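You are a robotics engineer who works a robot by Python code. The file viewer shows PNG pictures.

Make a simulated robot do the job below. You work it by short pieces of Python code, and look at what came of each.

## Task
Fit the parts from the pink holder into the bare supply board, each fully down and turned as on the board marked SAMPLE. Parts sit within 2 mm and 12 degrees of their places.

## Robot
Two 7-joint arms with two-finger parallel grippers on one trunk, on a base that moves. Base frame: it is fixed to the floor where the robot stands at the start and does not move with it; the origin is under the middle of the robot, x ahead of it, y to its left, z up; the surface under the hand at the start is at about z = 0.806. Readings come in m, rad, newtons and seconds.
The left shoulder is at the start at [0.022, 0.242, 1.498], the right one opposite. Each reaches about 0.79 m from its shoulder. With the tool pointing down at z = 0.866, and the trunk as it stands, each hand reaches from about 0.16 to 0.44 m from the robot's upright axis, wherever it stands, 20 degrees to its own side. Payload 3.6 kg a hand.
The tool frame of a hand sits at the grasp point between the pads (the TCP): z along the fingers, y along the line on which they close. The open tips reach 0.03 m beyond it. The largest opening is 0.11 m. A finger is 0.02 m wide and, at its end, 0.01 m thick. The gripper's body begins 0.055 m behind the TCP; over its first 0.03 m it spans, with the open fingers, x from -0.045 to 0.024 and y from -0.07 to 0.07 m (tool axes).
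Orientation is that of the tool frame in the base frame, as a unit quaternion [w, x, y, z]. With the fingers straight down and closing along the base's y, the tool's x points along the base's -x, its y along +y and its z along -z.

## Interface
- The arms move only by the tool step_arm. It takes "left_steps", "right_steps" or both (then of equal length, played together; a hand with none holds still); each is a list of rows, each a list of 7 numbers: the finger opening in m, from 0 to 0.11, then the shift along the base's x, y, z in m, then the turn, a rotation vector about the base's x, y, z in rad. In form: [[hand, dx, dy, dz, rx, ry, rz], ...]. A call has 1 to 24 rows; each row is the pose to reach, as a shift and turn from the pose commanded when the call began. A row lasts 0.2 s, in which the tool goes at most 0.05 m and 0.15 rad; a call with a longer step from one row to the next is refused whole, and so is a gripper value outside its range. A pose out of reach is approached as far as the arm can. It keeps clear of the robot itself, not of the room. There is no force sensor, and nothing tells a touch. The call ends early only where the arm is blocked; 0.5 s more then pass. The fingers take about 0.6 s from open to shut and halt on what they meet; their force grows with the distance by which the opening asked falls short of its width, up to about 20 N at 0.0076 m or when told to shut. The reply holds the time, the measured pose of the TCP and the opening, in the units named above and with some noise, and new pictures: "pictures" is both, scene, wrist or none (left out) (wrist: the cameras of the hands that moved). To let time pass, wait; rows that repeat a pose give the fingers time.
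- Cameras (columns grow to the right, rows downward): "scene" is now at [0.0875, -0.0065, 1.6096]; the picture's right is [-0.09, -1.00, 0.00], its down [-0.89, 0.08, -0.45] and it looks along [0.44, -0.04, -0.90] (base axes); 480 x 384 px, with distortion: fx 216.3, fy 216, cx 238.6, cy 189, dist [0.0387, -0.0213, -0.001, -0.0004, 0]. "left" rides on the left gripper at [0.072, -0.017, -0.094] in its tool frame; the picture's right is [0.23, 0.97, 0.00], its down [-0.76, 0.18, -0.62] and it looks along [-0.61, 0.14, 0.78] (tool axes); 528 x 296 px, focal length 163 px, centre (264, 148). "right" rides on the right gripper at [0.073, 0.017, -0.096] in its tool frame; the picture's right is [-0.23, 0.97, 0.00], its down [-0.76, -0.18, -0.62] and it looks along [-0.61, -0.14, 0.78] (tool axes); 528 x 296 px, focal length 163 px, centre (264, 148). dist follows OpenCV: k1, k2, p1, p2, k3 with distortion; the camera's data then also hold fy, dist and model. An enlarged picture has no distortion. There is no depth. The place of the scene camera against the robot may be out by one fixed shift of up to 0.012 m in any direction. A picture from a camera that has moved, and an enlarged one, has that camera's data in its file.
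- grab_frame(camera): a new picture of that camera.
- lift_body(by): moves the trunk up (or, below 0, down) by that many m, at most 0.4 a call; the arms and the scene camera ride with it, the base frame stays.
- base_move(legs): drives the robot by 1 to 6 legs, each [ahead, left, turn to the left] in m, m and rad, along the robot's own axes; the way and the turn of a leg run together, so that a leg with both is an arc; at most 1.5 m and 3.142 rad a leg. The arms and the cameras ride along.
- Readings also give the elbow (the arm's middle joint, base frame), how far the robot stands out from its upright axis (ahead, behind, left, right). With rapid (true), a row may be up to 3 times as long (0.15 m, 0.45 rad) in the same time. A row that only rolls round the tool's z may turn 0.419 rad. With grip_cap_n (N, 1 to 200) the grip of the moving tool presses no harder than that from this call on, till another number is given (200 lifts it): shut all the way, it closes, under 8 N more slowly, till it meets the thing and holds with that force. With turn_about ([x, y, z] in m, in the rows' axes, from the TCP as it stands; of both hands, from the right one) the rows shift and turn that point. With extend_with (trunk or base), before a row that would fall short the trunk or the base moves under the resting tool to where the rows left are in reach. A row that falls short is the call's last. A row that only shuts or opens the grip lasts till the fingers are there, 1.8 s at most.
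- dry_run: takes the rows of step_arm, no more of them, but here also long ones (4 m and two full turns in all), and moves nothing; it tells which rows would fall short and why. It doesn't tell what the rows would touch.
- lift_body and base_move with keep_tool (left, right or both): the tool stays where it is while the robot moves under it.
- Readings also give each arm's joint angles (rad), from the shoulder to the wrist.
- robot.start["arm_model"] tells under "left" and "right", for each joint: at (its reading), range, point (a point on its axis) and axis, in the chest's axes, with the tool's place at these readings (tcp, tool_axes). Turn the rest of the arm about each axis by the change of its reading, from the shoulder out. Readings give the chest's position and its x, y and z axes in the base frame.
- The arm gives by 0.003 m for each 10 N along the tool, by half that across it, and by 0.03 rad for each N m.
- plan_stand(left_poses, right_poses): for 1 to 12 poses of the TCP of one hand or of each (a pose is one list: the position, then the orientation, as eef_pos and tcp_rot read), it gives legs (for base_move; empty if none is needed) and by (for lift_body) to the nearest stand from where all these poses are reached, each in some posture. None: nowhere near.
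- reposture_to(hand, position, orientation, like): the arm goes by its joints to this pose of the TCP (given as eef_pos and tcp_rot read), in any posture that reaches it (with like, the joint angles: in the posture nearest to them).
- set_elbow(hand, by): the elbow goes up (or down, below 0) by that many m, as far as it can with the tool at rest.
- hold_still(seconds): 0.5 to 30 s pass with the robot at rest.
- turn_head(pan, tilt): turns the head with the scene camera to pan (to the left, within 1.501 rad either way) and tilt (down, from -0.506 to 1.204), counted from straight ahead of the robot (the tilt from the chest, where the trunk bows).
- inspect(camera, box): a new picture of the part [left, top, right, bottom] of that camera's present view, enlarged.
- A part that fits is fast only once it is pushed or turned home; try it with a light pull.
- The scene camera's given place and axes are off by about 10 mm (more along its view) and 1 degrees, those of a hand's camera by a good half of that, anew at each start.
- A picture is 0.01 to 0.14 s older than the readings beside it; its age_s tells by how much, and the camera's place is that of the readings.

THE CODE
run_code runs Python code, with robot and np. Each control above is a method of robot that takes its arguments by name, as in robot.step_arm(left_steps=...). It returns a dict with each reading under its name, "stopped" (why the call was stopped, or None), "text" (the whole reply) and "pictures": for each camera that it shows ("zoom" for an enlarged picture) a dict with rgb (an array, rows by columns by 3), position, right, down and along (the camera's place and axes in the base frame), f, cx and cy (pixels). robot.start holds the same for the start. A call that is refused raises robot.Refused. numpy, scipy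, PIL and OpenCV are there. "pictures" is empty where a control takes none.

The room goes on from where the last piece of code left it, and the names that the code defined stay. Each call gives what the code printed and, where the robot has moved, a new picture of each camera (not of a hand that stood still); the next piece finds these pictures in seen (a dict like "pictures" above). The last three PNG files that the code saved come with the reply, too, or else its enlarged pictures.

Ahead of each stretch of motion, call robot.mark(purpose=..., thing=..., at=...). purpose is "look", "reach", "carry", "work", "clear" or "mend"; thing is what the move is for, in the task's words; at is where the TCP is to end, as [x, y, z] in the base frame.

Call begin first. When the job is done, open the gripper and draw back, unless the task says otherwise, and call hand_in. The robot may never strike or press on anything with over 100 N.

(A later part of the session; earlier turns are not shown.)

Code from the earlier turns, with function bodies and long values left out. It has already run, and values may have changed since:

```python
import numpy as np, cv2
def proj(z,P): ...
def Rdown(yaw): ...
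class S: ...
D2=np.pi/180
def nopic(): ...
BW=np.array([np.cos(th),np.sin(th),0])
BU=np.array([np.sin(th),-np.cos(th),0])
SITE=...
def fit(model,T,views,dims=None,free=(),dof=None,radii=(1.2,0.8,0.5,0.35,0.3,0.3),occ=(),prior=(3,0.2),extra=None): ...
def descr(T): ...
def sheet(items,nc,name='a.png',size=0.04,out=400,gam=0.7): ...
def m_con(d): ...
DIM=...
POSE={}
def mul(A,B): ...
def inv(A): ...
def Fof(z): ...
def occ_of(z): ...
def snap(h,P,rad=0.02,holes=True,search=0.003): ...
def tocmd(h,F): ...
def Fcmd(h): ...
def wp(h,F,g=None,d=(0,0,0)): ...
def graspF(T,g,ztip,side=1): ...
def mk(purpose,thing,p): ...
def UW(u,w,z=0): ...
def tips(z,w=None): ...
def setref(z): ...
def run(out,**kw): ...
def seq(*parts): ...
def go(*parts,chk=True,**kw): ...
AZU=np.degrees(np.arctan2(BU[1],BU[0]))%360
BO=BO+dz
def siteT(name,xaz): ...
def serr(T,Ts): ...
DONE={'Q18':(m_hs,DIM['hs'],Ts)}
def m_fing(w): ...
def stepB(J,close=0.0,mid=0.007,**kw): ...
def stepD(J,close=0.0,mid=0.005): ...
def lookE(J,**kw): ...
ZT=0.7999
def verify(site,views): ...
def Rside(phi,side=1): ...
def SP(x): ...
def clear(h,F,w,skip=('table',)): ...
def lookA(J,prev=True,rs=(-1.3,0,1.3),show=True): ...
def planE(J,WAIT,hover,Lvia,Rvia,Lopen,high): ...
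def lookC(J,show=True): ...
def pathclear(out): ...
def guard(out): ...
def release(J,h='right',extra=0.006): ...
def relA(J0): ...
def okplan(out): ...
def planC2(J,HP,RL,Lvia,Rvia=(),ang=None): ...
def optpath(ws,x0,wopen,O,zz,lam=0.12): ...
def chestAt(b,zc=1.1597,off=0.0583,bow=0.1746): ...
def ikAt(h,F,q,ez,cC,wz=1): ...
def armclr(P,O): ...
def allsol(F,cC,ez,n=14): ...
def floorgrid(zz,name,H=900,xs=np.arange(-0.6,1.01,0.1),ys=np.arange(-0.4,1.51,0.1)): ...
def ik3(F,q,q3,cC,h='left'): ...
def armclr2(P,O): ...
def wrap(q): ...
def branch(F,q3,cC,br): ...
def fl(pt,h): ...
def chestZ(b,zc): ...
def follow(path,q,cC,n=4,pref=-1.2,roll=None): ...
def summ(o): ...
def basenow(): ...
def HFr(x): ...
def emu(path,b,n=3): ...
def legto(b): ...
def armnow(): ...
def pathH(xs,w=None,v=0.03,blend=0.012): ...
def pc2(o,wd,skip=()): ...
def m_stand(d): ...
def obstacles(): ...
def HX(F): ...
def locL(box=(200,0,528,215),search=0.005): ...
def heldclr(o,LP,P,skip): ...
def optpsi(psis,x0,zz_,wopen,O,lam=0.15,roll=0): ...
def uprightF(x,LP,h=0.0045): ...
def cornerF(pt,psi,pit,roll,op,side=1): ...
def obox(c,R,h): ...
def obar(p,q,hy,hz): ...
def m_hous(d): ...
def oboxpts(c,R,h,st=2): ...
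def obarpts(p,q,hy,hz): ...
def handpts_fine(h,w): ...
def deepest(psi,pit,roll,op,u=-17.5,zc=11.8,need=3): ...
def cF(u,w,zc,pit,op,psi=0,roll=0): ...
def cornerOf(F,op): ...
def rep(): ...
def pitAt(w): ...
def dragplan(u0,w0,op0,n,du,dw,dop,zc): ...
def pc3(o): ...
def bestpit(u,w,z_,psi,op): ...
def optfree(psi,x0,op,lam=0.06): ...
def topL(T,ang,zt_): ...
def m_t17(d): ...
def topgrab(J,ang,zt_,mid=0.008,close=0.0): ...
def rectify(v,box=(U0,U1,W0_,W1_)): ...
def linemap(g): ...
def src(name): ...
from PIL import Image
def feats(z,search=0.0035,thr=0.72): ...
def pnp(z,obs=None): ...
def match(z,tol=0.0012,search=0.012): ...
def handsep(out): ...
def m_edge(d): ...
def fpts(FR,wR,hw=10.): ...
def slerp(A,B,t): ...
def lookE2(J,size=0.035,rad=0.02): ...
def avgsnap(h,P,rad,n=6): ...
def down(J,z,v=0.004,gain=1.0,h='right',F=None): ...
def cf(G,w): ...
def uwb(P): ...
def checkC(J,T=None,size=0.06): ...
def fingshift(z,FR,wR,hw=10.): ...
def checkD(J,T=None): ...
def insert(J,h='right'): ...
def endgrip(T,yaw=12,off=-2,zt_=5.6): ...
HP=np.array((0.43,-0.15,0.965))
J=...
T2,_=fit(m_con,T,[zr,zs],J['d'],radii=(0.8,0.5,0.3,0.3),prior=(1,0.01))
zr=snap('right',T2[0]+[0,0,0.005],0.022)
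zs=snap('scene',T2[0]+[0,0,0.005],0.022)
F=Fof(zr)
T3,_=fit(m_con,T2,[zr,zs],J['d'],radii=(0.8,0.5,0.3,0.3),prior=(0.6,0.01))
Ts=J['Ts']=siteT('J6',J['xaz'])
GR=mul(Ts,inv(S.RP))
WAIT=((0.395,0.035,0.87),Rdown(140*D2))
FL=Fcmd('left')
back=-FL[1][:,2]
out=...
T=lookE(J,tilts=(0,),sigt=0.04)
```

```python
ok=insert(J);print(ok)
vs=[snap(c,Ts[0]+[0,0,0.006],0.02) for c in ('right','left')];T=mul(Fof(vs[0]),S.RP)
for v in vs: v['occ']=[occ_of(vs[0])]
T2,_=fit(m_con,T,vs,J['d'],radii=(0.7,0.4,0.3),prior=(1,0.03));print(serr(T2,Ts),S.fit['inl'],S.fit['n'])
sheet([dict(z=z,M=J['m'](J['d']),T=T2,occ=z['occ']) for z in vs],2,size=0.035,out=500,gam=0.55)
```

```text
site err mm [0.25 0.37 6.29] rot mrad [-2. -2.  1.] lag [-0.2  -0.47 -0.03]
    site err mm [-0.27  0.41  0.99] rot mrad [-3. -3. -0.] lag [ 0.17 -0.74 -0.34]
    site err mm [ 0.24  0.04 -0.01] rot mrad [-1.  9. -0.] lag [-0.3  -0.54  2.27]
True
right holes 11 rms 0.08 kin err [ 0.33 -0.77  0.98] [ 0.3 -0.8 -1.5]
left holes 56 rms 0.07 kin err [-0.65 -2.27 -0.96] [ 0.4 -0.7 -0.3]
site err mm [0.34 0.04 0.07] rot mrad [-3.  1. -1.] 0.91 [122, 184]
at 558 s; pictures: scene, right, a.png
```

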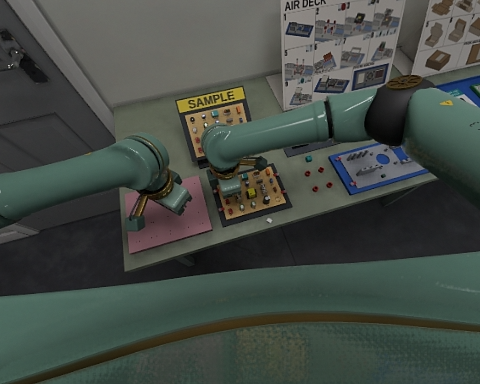

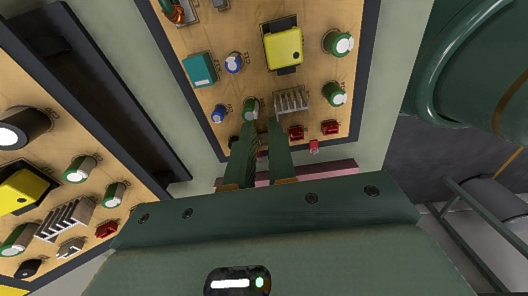

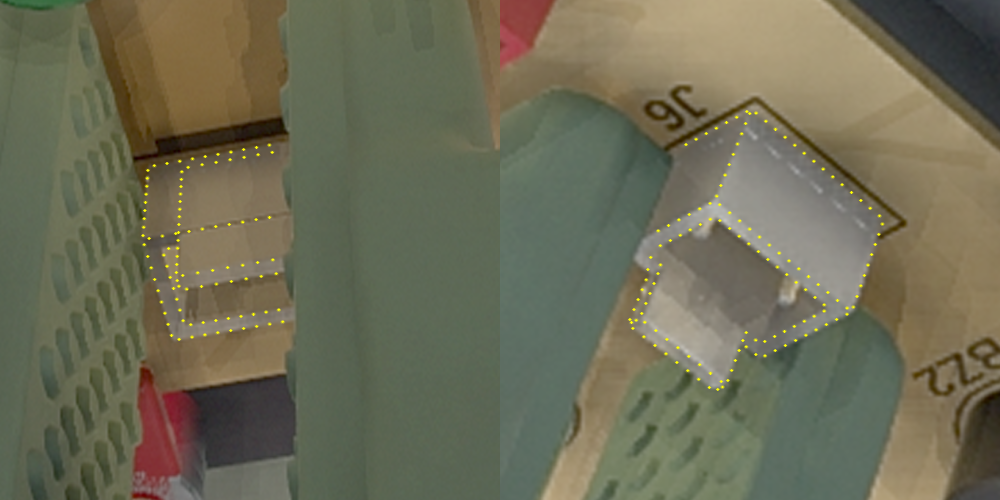

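```python
J['extra']=0.0045;relA(J)
J=JW=dict(name='white socket',m=m_con,d=DIM['con'],T=POSE['whB'],top=14,side=1,site='J5',xaz=AZU,size=0.04,Lopen=0.019,Ropen=0.021,g=4.0,zt=ZT+0.0013,Rang=90)
G=graspF(J['T'],J['g'],J['zt'],1);print(clear('left',G,0.019));S.ignore={'whB'}
FR0=Fcmd('right');F0=Fcmd('left');RW=((0.46,-0.30,0.93),Rdown(276*D2))
out=seq(dict(R=[wp('right',FR0,None,(0,-0.005,0.035)),wp('right',RW,0.021)],L=[wp('left',((0.35,-0.02,0.87),F0[1]),0.019)]),dict(L=[wp('left',((0.335,-0.14,0.86),G[1]),0.019),wp('left',G,0.019,(-0.002,0.004,0.04)),wp('left',G,0.019,(0,0,0.022))]))
print(okplan(out),len(out['left'][0]),handsep(out),pathclear(out))
out1=seq(dict(R=[wp('right',FR0,None,(0,-0.005,0.035)),wp('right',((0.46,-0.22,0.92),RW[1])),wp('right',RW,0.021)],L=[wp('left',((0.345,-0.03,0.87),F0[1]),0.019),wp('left',((0.335,-0.14,0.86),G[1]),0.019),wp('left',G,0.019,(-0.002,0.004,0.04)),wp('left',G,0.019,(0,0,0.022))]))
print(okplan(out1),len(out1['left'][0]),handsep(out1),pathclear(out1))
sheet([dict(z=z,M=m_con(J['d']),T=S.Tprev) for z in S.vprev],2,size=0.035,out=400,gam=0.55)
```

```text
R t 559.7 err [ 1.1 -0.2 -2.1] [-0.  0.  0.] grip 0.0166 q [ 1.3  0.1 -1.9  1.5  1.7 -1.5  0.2]
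right holes 22 rms 0.08 kin err [ 0.31 -1.16  0.38] [-1.9  0.4 -0.1]
left holes 59 rms 0.06 kin err [-0.69 -2.33 -0.89] [ 0.4 -1.  -0.2]
J6 site err mm [ 0.2  -0.04 -0.01] rot mrad [-5.  1.  2.] 0.94 [131, 168]
{'fingers': [(2.9, 'fixture'), (18.5, 'board')], 'body': [(48.9, 'C20')], 'camera': [(137.1, 'table')]}
(True, 'every row is in reach') 14 (50.0, 0) {('left', 'fingers'): (30.7, 'C20', 13), ('left', 'body'): (70.2, 'C20', 13), ('left', 'camera'): (157.8, 'table', 13), ('right', 'fingers'): (21.2, 'Q18', 0), ('right', 'body'): (101.2, 'S_C20', 0), ('right', 'camera'): (145.8, 'T17', 0)}
(True, 'every row is in reach') 8 (44.6, 1) {('left', 'fingers'): (30.7, 'C20', 7), ('left', 'body'): (70.2, 'C20', 7), ('left', 'camera'): (157.8, 'table', 7), ('right', 'fingers'): (19.3, 'Q18', 0), ('right', 'body'): (99.8, 'S_C20', 0), ('right', 'camera'): (143.8, 'T17', 0)}
at 560 s; pictures: scene, right, a.png
```

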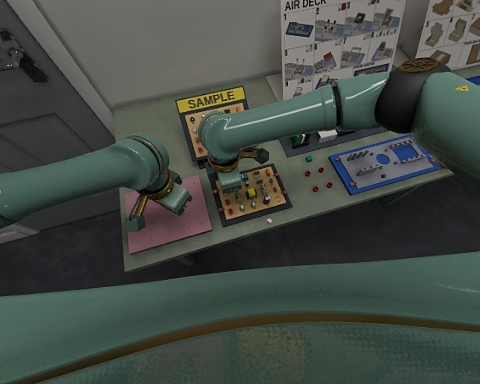

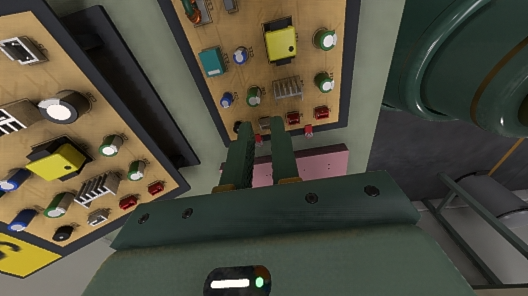

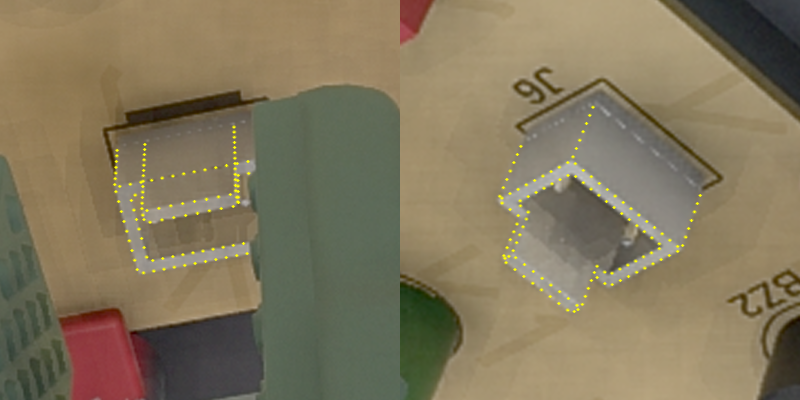

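```python
mk('reach',J['name'],tocmd('left',G)[0]);guard(out1);run(out1);lookA(J,False)
zrW=snap('right',J['T'][0],0.02)
sheet([dict(z=J['zA'],M=m_con(J['d']),T=J['T'],pts=tips(J['zA'])),dict(z=zrW,M=m_con(J['d']),T=J['T'])],2,'p.png',size=0.045,out=450,gam=0.55)
```

```text
L t 561.7 err [-0.9 -0.3 -1.2] [ 4. -1.  1.] grip 0.019 q [ 0.8 -0.  -1.5  1.6  1.4 -2.   1.5]
R t 561.7 err [ 1.6  0.7 -0.1] [ 1. -0.  0.] grip 0.0207 q [ 1.5  0.7 -1.8  1.9  1.8 -1.6 -0.1]
left holes 29 rms 0.06 kin err [ 0.48 -2.1   0.6 ] [ 1.1  2.2 -1.9]
base [ 0.3379 -0.1993  0.8044] pins az 135.3 el 0.7 up -90.0 moved [ 0.06 -0.05  0.  ] 0.96 [155]
right holes 22 rms 0.06 kin err [ 1.91 -1.58  1.22] [ 0.4 -1.6 -0.1]
at 562 s; pictures: scene, right, left, p.png
```

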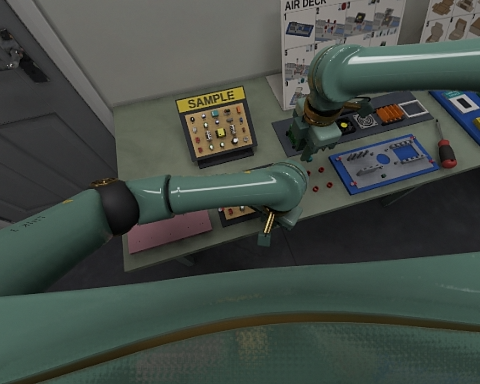

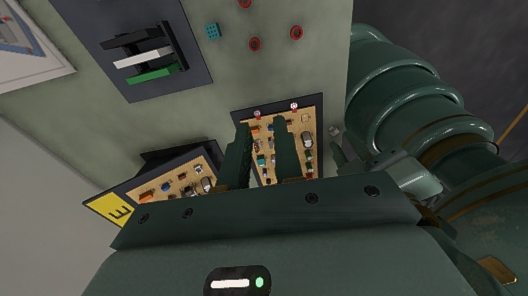

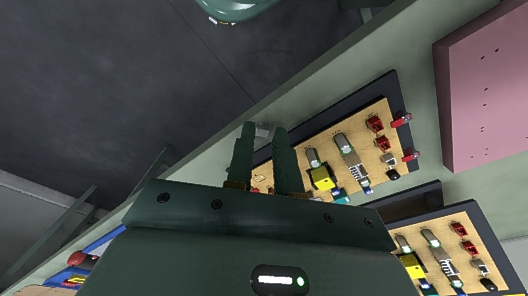

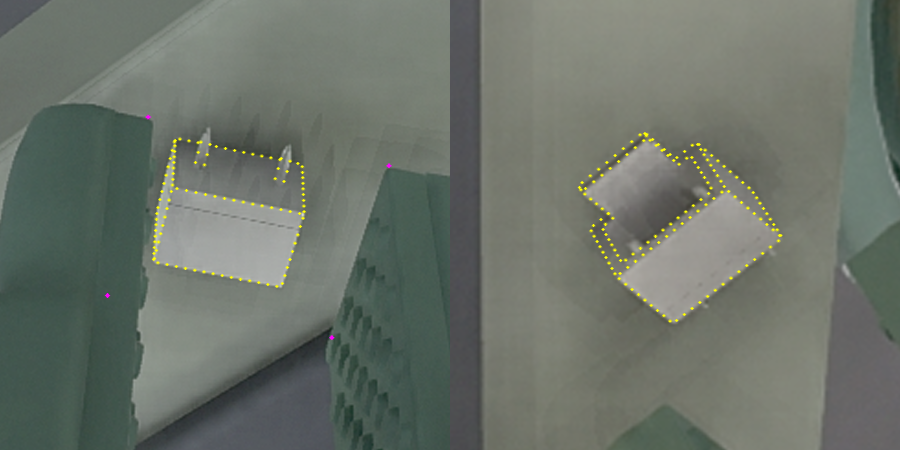

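```python
J['g']=4.2
z=stepB(J,mid=0.008)
sheet([dict(z=z,M=m_con(J['d']),T=J['TB'],pts=tips(z))],1,size=0.04,out=500,gam=0.55)
F0=Fcmd('left');RL=Rside(276*D2,1);FR0=Fcmd('right')
for t in (0.35,0.2,0.5):
    out,FL,*_=planC2(J,HP,RL,[wp('left',F0,None,(0,0,0.06)),wp('left',((0.37,-0.16,0.925),slerp(F0[1],RL,t)))],[wp('right',((0.45,-0.29,0.99),Rdown(276*D2))),wp('right',((0.44,-0.24,1.0),Rdown(276*D2)))],90)
    k,d=okplan(out);print(t,k,d[:160])
    if k: break
print(len(out['left'][0]),pathclear(out),handsep(out))
```

```text
mid [0.6  0.2  8.11]
L t 563.6 err [0.8 0.7 0.3] [ 1.  2. -5.] grip 0.0125 q [ 0.8 -0.  -1.6  1.5  1.4 -1.9  1.5]
left holes 19 rms 0.06 kin err [-0.51 -2.39  0.51] [-1.  -0.2 -0.8]
F-G [0.21 0.41 0.68]
base [ 0.3387 -0.1992  0.8044] pins az 135.6 el 0.7 up -90.0 0.96 [68]
LP [-6.1   0.24 -2.52]
0.35 True every row is in reach
17 {('left', 'fingers'): (31.4, 'C20', 0), ('left', 'body'): (57.6, 'C20', 0), ('left', 'camera'): (43.0, 'holder', 16), ('right', 'fingers'): (115.5, 'RV4', 0), ('right', 'body'): (186.8, 'L13', 0), ('right', 'camera'): (259.3, 'table', 0)} (22.0, 16)
at 564 s; pictures: scene, left, a.png
```

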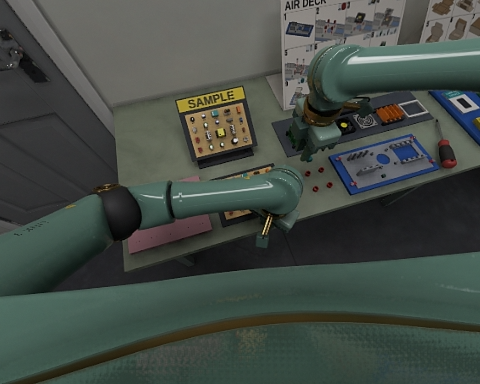

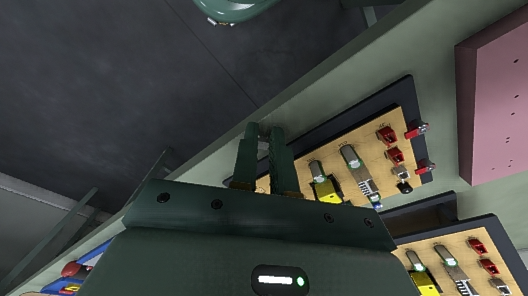

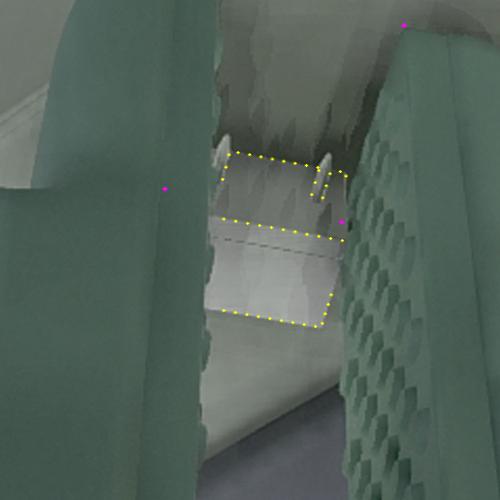

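```python
mk('carry',J['name']+', upright to the right hand',tocmd('left',FL)[0]);guard(out);run(out);lookC(J)
```

```text
L t 567.3 err [ 0.3 -0.2 -0.3] [ 0.  3. -5.] grip 0.0125 q [ 0.9  0.7 -1.7  1.7  0.5  0.5  0.1]
R t 567.3 err [-1.7  0.2 -1. ] [-7. -1. -4.] grip 0.0207 q [ 1.7  0.3 -1.8  1.9  2.  -1.6  0.3]
right holes 41 rms 0.06 kin err [ 0.83 -0.5   0.11] [-0.3  0.5 -0.1]
in L: moved [ 0.02 -0.15 -0.21] [-1. -1.  1.] 0.85 [59]
in R+S: moved [ 0.34 -0.86  0.53] 0.93 [240, 42] tilt [ 7. -8.] holes 54 [(216, -0.8), (215, -0.8), (197, -0.2), (187, -1.9), (184, 0.8)]
at 567 s; pictures: scene, right, left, a.png
```

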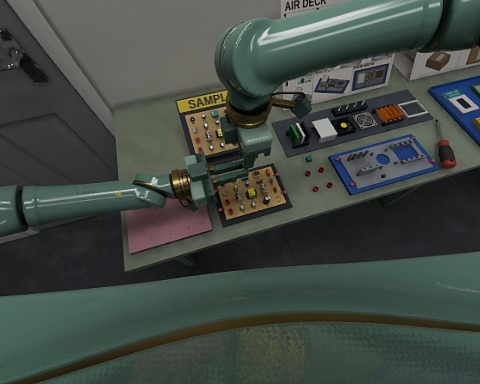

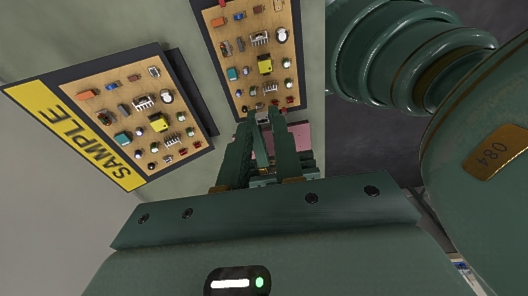

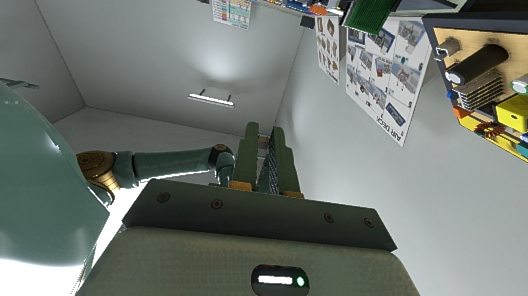

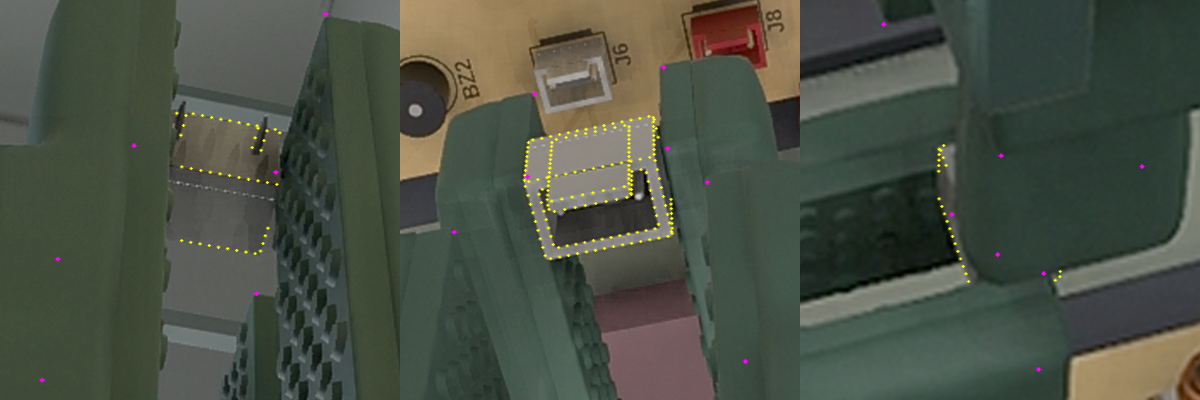

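```python
J['Rz']=5.0
stepD(J,mid=0.006);print(S.r['right_grip_width'],S.r['left_grip_width'],'from TC',(mul(inv(Fof(J['zD'])),J['TC'])[0]*1e3).round(2))
sheet([dict(z=J['zD'],M=J['m'](J['d']),T=J['TD'],pts=tips(J['zD']))],1,size=0.04,out=500,gam=0.55)
Ts=J['Ts']=siteT('J5',J['xaz']);GR=mul(Ts,inv(S.RP));print(np.degrees(np.arctan2(GR[1][1,0],GR[1][0,0]))%360,[clear('right',GR,w,('table','board')) for w in (0.013,0.018)])
print('tab dir',np.degrees(np.arctan2(Ts[1][1,1],Ts[1][0,1]))%360)
S.ignore={'J5'};FL=Fcmd('left');back=-FL[1][:,2]
for WAIT in (((0.35,-0.06,0.875),Rdown(185*D2)),((0.36,-0.03,0.88),Rdown(165*D2))):
  for t in (0.3,0.15,0.45,0):
    o=planE(J,WAIT,0.011,[wp('left',(FL[0]+back*0.10+[-0.02,0,0],slerp(FL[1],WAIT[1],t)))],(),0.025,0.05);k,d=okplan(o);print(t,k,d[:150])
    if k: print(len(o['left'][0]),pathclear(o),handsep({h:tuple(a[5:] for a in tr) for h,tr in o.items()}));break
```

```text
mid [-0.2  -0.49  6.24]
R t 569.4 err [ 1.4 -0.2 -1.3] [ 6. -2.  0.] grip 0.0125 q [ 1.6  0.3 -1.8  1.9  1.9 -1.6  0.3]
right holes 42 rms 0.07 kin err [1.34 0.72 1.04] [ 0.   0.6 -0.1]
F-G [ 0.26 -0.22  0.1 ]
RP [-0.03  0.04  5.2 ] 0.83 [153]
0.0125 0.0125 from TC [-0.21  0.23  5.11]
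6.515304316524255 [{'fingers': [(2.6, 'clip'), (5.3, 'screw')], 'body': [(64.0, 'T17')], 'camera': [(110.6, 'L13')]}, {'fingers': [(2.6, 'clip'), (2.9, 'screw')], 'body': [(64.0, 'T17')], 'camera': [(110.6, 'L13')]}]
tab dir 6.379303756005601
0.3 True every row is in reach
23 {('left', 'fingers'): (51.6, 'J7', 20), ('left', 'body'): (91.4, 'holder', 1), ('left', 'camera'): (41.5, 'holder', 0), ('right', 'fingers'): (10.9, 'C20', 21), ('right', 'body'): (75.0, 'T17', 22), ('right', 'camera'): (121.2, 'L13', 22)} (71.7, 0)
0.3 True every row is in reach
21 {('left', 'fingers'): (67.9, 'J7', 18), ('left', 'body'): (91.4, 'holder', 1), ('left', 'camera'): (41.5, 'holder', 0), ('right', 'fingers'): (10.9, 'C20', 19), ('right', 'body'): (75.0, 'T17', 20), ('right', 'camera'): (121.2, 'L13', 20)} (78.0, 0)
at 569 s; pictures: scene, right, left, a.png
```

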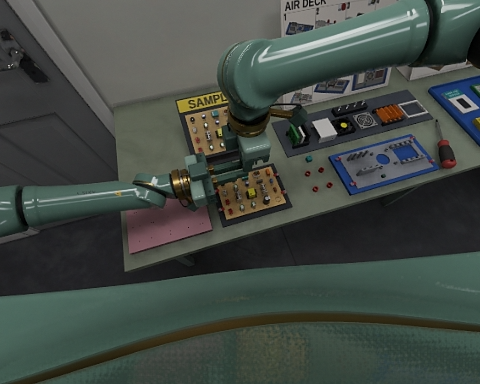

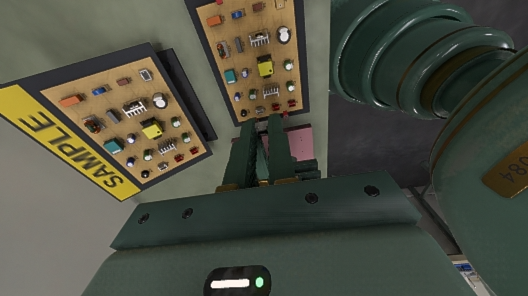

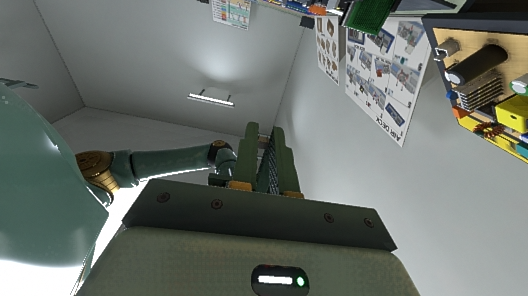

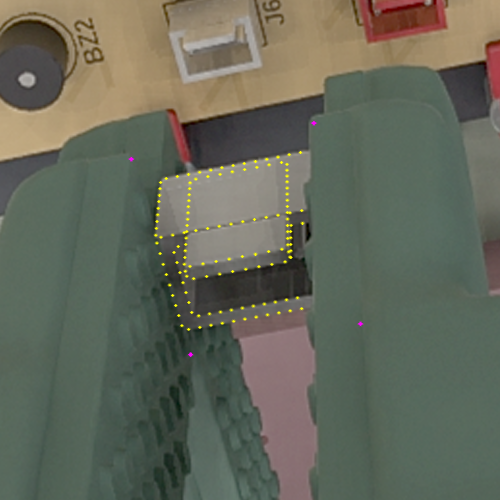

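```python
out=o;guard(out);mk('carry','white socket to J5',tocmd('right',GR)[0]);run(out)
RP0=S.RP
T=lookE(J,tilts=(0,),sigt=0.02)
```

```text
L t 574.2 err [-0.5 -0.6  0.8] [ 1. -2.  2.] grip 0.0247 q [ 0.7  0.5 -1.2  2.1  1.6 -2.4  2.1]
R t 574.2 err [-0.1 -0.4  1. ] [ 6. -2. -3.] grip 0.0125 q [ 1.2  0.6 -1.8  1.9  1.5 -1.5 -1.5]
right holes 41 rms 0.10 kin err [-0.63 -0.95 -0.13] [-2.2 -1.9  0.6]
left holes 70 rms 0.07 kin err [ 0.48 -2.54  0.56] [-0.2  1.  -0.7]
fit 0.4 0.88 [137, 8] moved [0.01 0.02 0.01] [ 0. -5. -0.] best [(115, -0.0, 5), (115, -0.0, 4), (115, -0.1, 4)]
site err mm [-0.01 -0.7  11.04] rot mrad [ 6.  4. -5.] RP [-0.02  0.02  5.19]
at 574 s; pictures: scene, right, left, a.png
```

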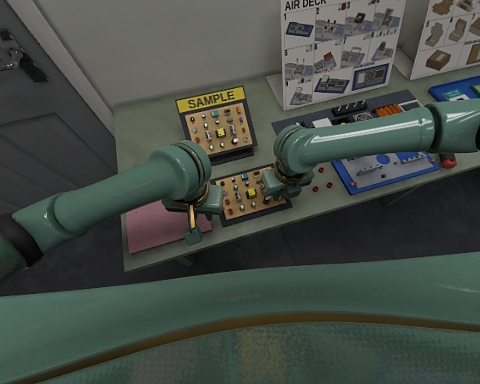

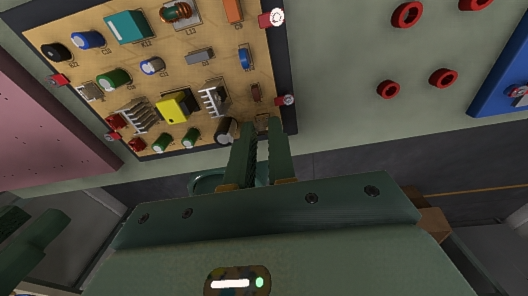

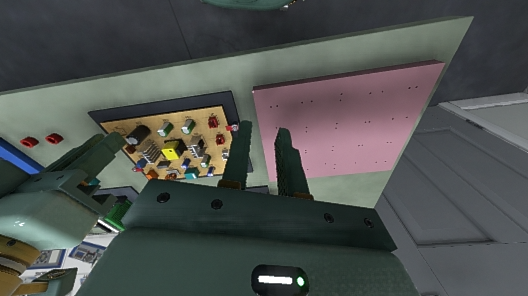

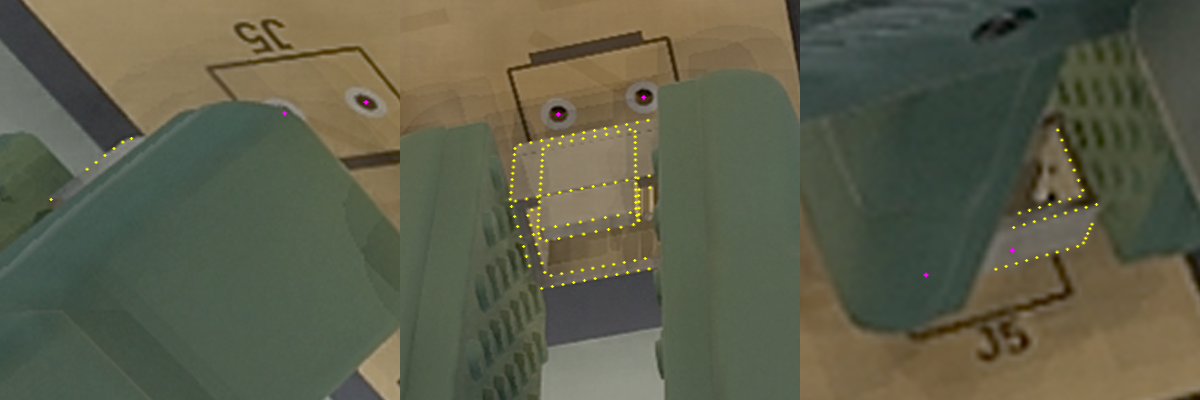

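```python
ok=insert(J);print(ok)
vs=[snap(c,Ts[0]+[0,0,0.006],0.02) for c in ('right','scene')];T=mul(Fof(vs[0]),S.RP)
for v in vs: v['occ']=[occ_of(vs[0])]
T2,_=fit(m_con,T,vs,J['d'],radii=(0.7,0.4,0.3),prior=(1,0.03));print(serr(T2,Ts),S.fit['inl'],S.fit['n'])
sheet([dict(z=z,M=J['m'](J['d']),T=T2,occ=z['occ']) for z in vs],2,size=0.035,out=500,gam=0.55)
```

```text
site err mm [0.62 0.43 6.32] rot mrad [6. 5. 4.] lag [ 0.61 -0.56  0.02]
    site err mm [-0.57  0.19  4.79] rot mrad [ 3. -4.  3.] lag [ 0.72  0.04 -0.41]
    site err mm [-0.28  0.38  1.28] rot mrad [-6. -1. -5.] lag [ 1.06  0.19 -0.03]
    site err mm [-0.51  0.02  0.01] rot mrad [1. 2. 2.] lag [0.75 0.45 2.31]
True
right holes 37 rms 0.10 kin err [-0.34  0.53  0.16] [-0.3 -1.8  1.1]
site err mm [-0.54 -0.08 -0.1 ] rot mrad [-1.  5.  0.] 0.9 [140, 54]
at 577 s; pictures: scene, right, a.png
```

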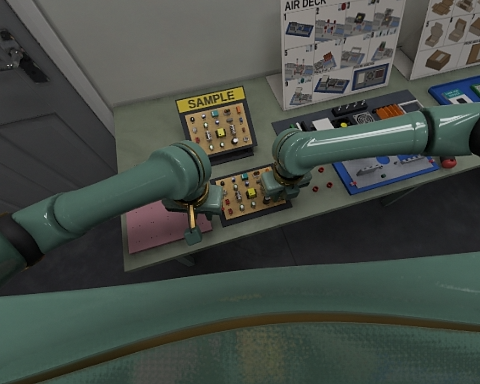

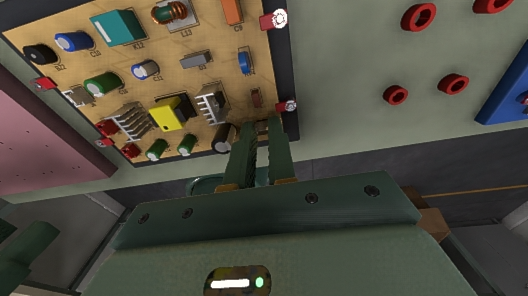

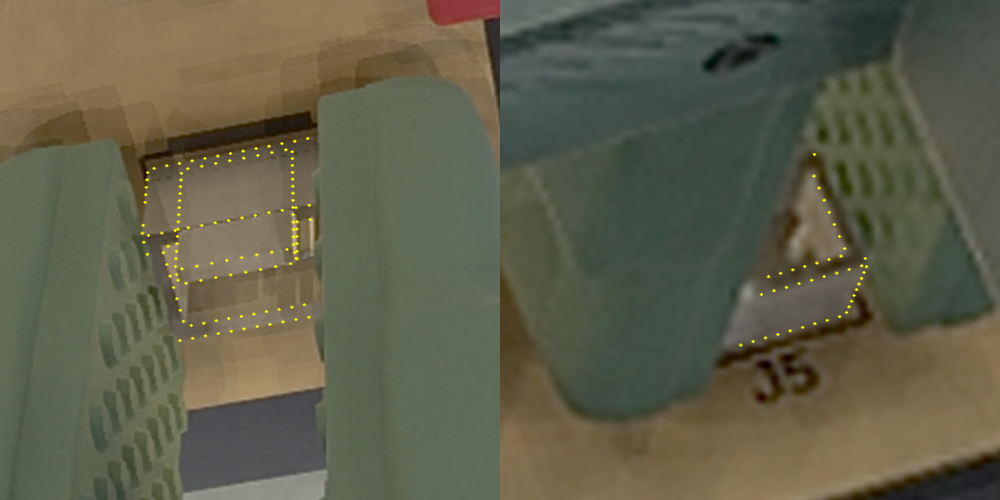

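```python
parts,F=release(J,'right',0.005)
parts=parts+[dict(R=[wp('right',((0.40,-0.30,0.90),Rdown(366*D2)),0.03)])]
mk('clear',J['name'],tocmd('right',((np.array((0.40,-0.30,0.90))),Rdown(366*D2)))[0])
go(*parts)
cen=UW(72,44,8)
big={h:snap(h,cen,0.115) for h in ('left','right','scene')}
for h in ('left','right'): big[h]['occ']=[occ_of(big['left']),occ_of(big['right'])]
print(len(DONE),sorted(set(SITE)-set(DONE)))
FIN={}
for s in DONE:
    FIN[s]=verify(s,[big['left'],big['right']])
nopic()
```

```text
R t 578.7 err [-0.1  1.3 -3.4] [-2. -1. -4.] grip 0.0297 q [ 1.4  0.8 -1.8  2.1  1.6 -1.6 -1.5]
left holes 70 rms 0.07 kin err [ 0.5  -2.56  0.55] [-0.3  1.1 -0.7]
right holes 53 rms 0.06 kin err [-0.6  -0.02 -0.61] [1.9 0.  1.3]
20 []
Q18 site err mm [ 0.38 -0.17 -0.06] rot mrad [  4.  -0. -14.] 0.9 [405, 347]
C20 site err mm [ 0.12  0.06 -0.05] rot mrad [ 2. -7.  2.] 0.9 [270, 374]
D3 site err mm [0.06 0.14 0.15] rot mrad [ 9.  5. 10.] 0.77 [114, 124]
J8 site err mm [ 0.49 -0.13 -0.06] rot mrad [ -1.  -2. -13.] 0.97 [175, 193]
C15 site err mm [ 0.36 -0.22  0.01] rot mrad [ 1. -4.  8.] 0.88 [247, 252]
C14 site err mm [-0.19 -0.07  0.02] rot mrad [-1. -4. -2.] 0.89 [256, 245]
C11 site err mm [-0.01  0.45 -0.01] rot mrad [ 1. -1. -2.] 0.91 [181, 214]
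C10 site err mm [-0.18 -0.33 -0.01] rot mrad [-2. -7. -2.] 0.84 [177, 159]
C9 site err mm [-0.13 -0.19  0.15] rot mrad [-8. -3. -1.] 0.89 [85, 141]
Q19 site err mm [ 0.02  0.02 -0.04] rot mrad [-0.  0. -7.] 0.91 [328, 374]
L13 site err mm [ 0.35  0.42 -0.24] rot mrad [ 7. -3.  1.] 0.68 [75, 94]
BZ2 site err mm [-1.   -0.35  0.53] rot mrad [-1. -9.  0.] 0.87 [0, 92]
T17 site err mm [0.33 0.14 0.53] rot mrad [17. -3. -5.] 0.67 [202, 237]
K12 site err mm [ 0.42 -0.2   0.08] rot mrad [  4. -10. -10.] 0.75 [172, 174]
C16 site err mm [-0.28 -0.33  0.02] rot mrad [ 4. -3. -3.] 0.92 [272, 235]
F1 site err mm [ 0.24  0.18 -0.08] rot mrad [-5. -0.  4.] 0.77 [94, 93]
RV4 site err mm [-0.36  0.05  0.12] rot mrad [-14.  -1.   2.] 0.75 [101, 125]
J7 site err mm [ 0.08  0.41 -0.06] rot mrad [-1. -3. -1.] 0.96 [174, 189]
J6 site err mm [ 0.26 -0.05 -0.02] rot mrad [-5. -2.  5.] 0.94 [133, 201]
J5 site err mm [-0.43  0.01  0.  ] rot mrad [-0.  1.  3.] 0.96 [172, 179]
at 579 s; pictures: scene, right, a.png
```

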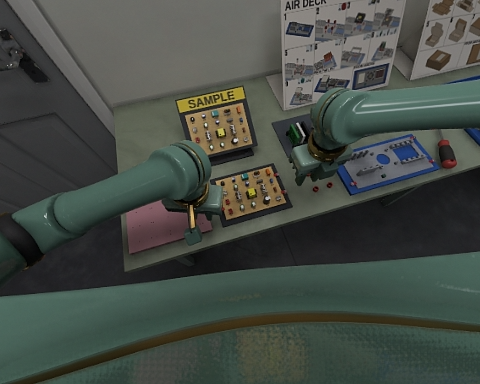

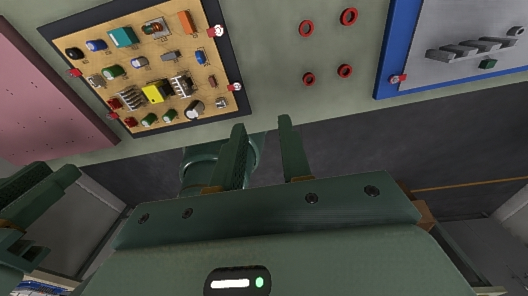

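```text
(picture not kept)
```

```python
it=[]
for s in ('BZ2','T17','L13'):
    P=DONE[s][2][0]+[0,0,0.008];vv=[snap(c,P,0.022) for c in ('right','scene','left')]
    for v in vv: v['occ']=[occ_of(vv[0]),occ_of(vv[2])]
    Tv,vv=verify(s,vv)
    it+=[dict(z=v,M=DONE[s][0](DONE[s][1]),T=Tv,size=0.045) for v in vv]
sheet(it,3,'b.png',out=330,gam=0.6)
a=robot.inspect(camera='scene',box=[180,104,260,168])['pictures']['zoom']['rgb'];b=robot.inspect(camera='scene',box=[212,162,292,226])['pictures']['zoom']['rgb']
Image.fromarray(np.hstack([cv2.resize(x,(900,720),interpolation=cv2.INTER_LANCZOS4) for x in (a,b)])).save('a.png')
```

```text
right holes 52 rms 0.06 kin err [-0.6  -0.02 -0.61] [1.9 0.  1.3]
left holes 70 rms 0.06 kin err [ 0.5  -2.56  0.55] [-0.3  1.  -0.7]
BZ2 site err mm [-0.05 -0.46 -0.33] rot mrad [ 1. -9.  0.] 0.8 [89, 96, 0]
right holes 52 rms 0.06 kin err [-0.6  -0.02 -0.61] [1.9 0.  1.3]
left holes 70 rms 0.06 kin err [ 0.5  -2.56  0.55] [-0.3  1.  -0.7]
T17 site err mm [0.12 0.02 0.43] rot mrad [12.  5. -5.] 0.7 [240, 277, 201]
right holes 51 rms 0.06 kin err [-0.6  -0.02 -0.62] [1.9 0.  1.3]
left holes 69 rms 0.07 kin err [ 0.5  -2.56  0.55] [-0.3  1.1 -0.7]
L13 site err mm [ 0.33  0.34 -0.23] rot mrad [ 6. -2.  1.] 0.7 [94, 69, 75]
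at 579 s; pictures: b.png, a.png
```

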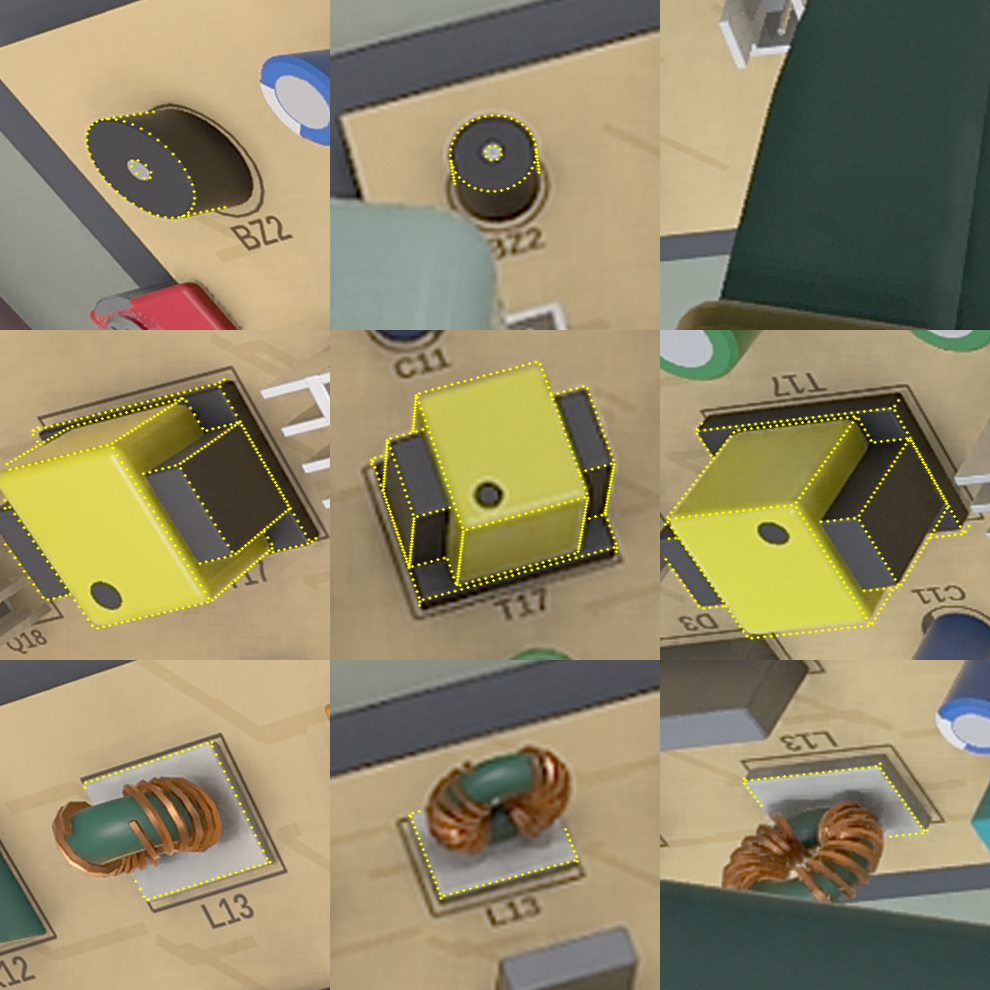

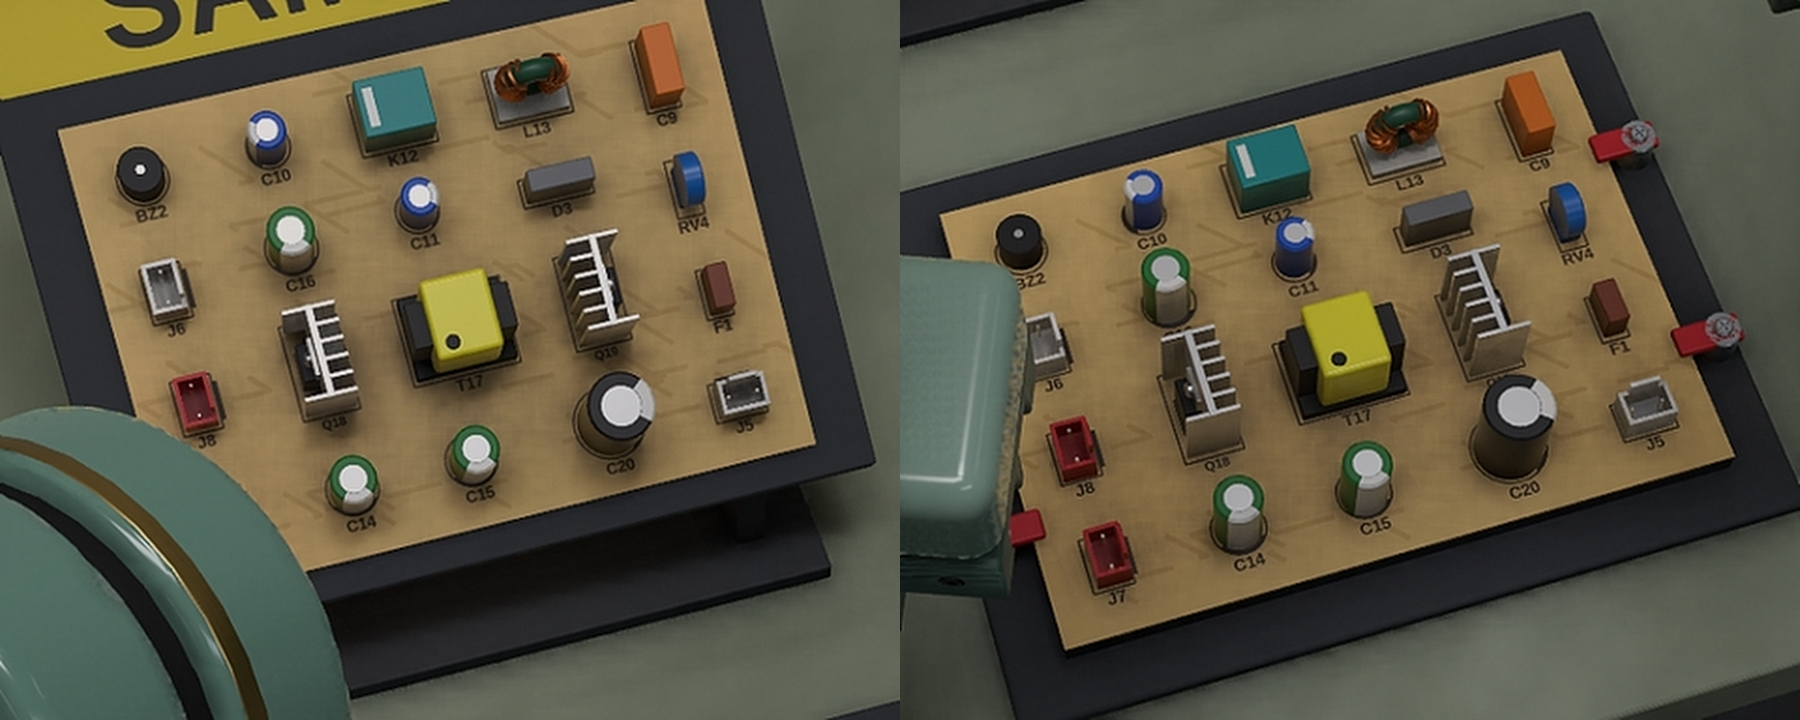

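```python
vT=[snap(c,DONE['T17'][2][0],0.03) for c in ('right','left')]
tgt=(np.array((0.35,0.04,0.93)),Rdown(165*D2));mk('clear','left hand away from the finished board',tocmd('left',tgt)[0]);S.ignore=set()
go(dict(L=[wp('left',tgt,0.03)]))
u0,w0=SITE['T17'];ims=[]
for v in vT:
    uu,ww=np.meshgrid(u0+np.arange(-18,18,0.05),w0-np.arange(-15,15,0.05));X=BO+1e-3*(uu[...,None]*BU+ww[...,None]*BW)
    uv=proj(v,X.reshape(-1,3)).reshape(X.shape[:2]+(2,)).astype('float32');im=cv2.remap(v['rgb'],uv[...,0],uv[...,1],cv2.INTER_CUBIC)
    ims.append((255*(im/255.)**0.55).astype('uint8'));print(v['cam'],((v['position']-DONE['T17'][2][0])@np.array([BU,BW,[0,0,1]]).T*1e3).round(0))
Image.fromarray(np.hstack(ims)).save('b.png');print(DIM['t17'])
b=robot.inspect(camera='scene',box=[210,160,294,227])['pictures']['zoom']['rgb'];Image.fromarray(cv2.resize(b,(1000,800),interpolation=cv2.INTER_LANCZOS4)).save('a.png')
```

```text
right holes 52 rms 0.06 kin err [-0.6  -0.02 -0.61] [1.9 0.  1.3]
left holes 70 rms 0.07 kin err [ 0.5  -2.56  0.55] [-0.3  1.1 -0.7]
L t 579.8 err [-1.6  1.4 -1.6] [-0. -2. -1.] grip 0.0302 q [ 0.7  0.7 -1.1  2.4  1.8 -2.4  2.1]
right [148.  40. 216.]
left [-156. -137.  199.]
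{'W': 28.159343690967688, 'D': 22.022070371496646, 'H0': 3.5, 'yw': 8.65, 'yd': 10.377105176184095, 'H': 22.3, 'cw': 14.01196955435558, 'cd': 5.949824922138951, 'ch': 20.4}
at 580 s; pictures: scene, left, b.png, a.png
```

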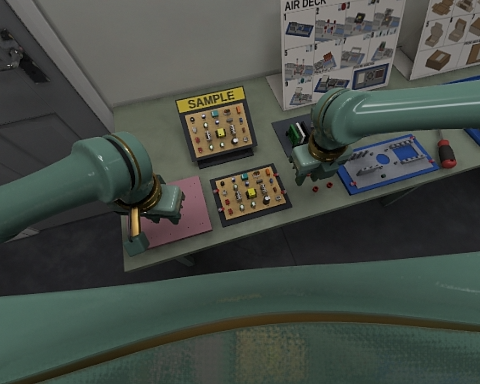

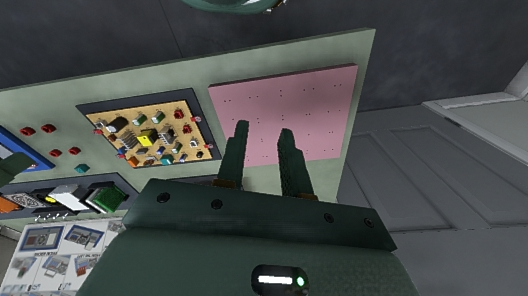

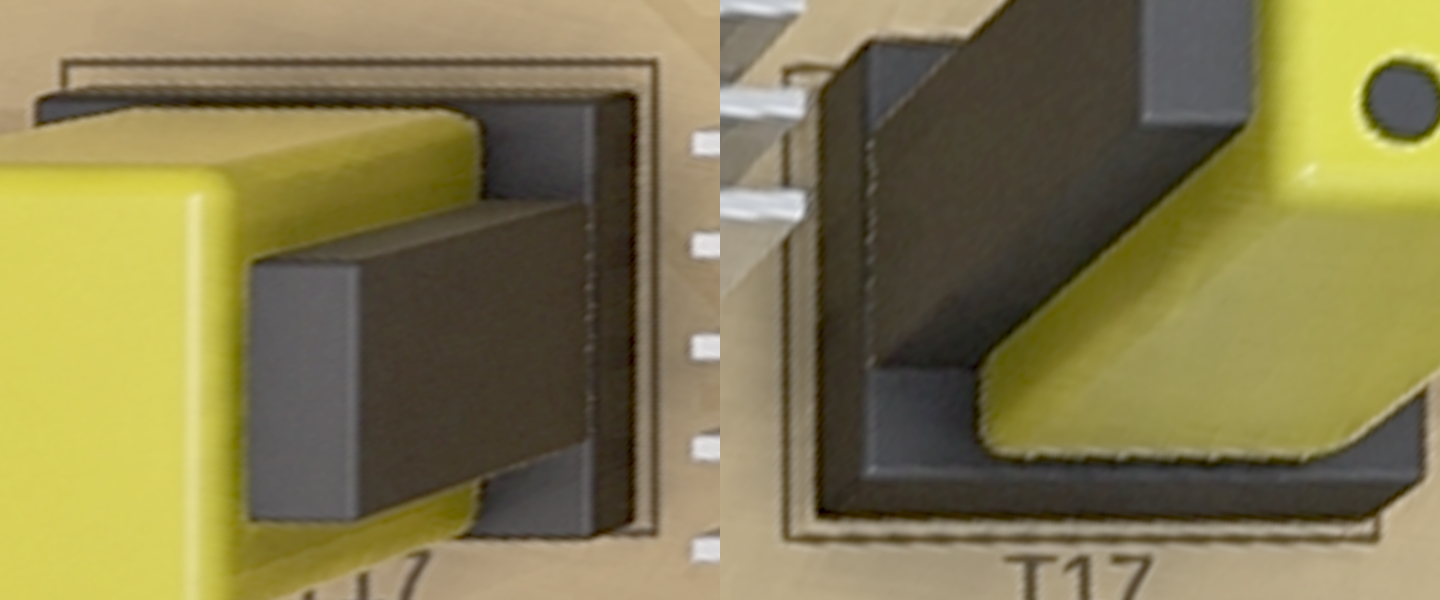

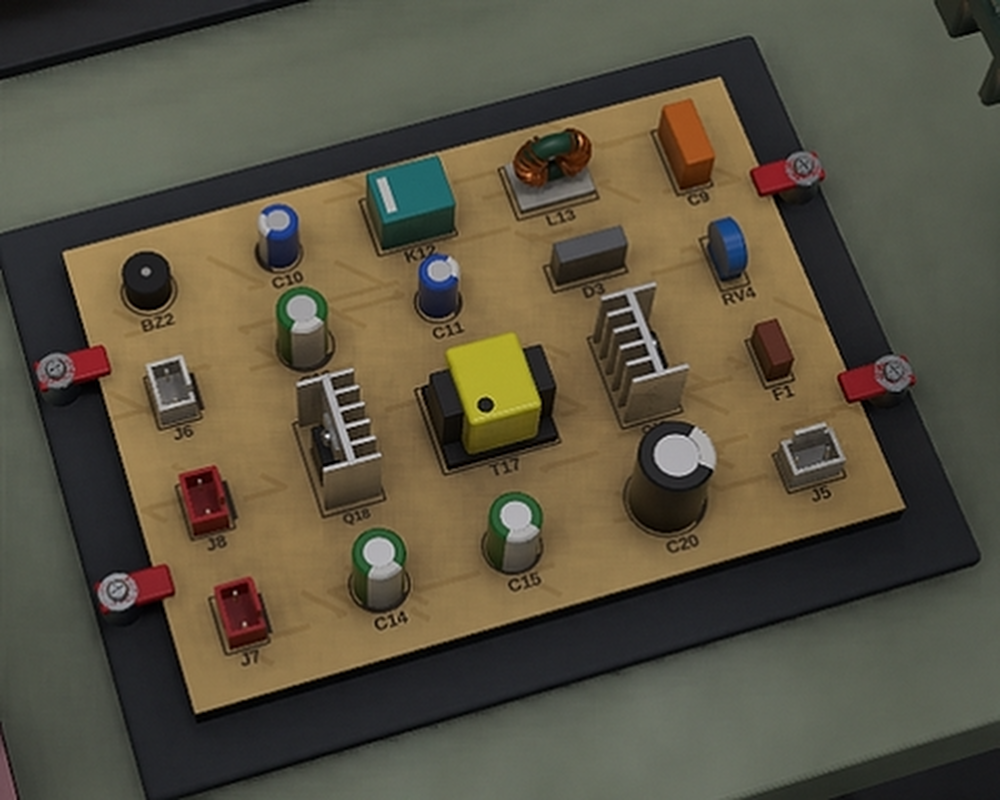

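Request:
hand_in()

```text
Handed in.
```

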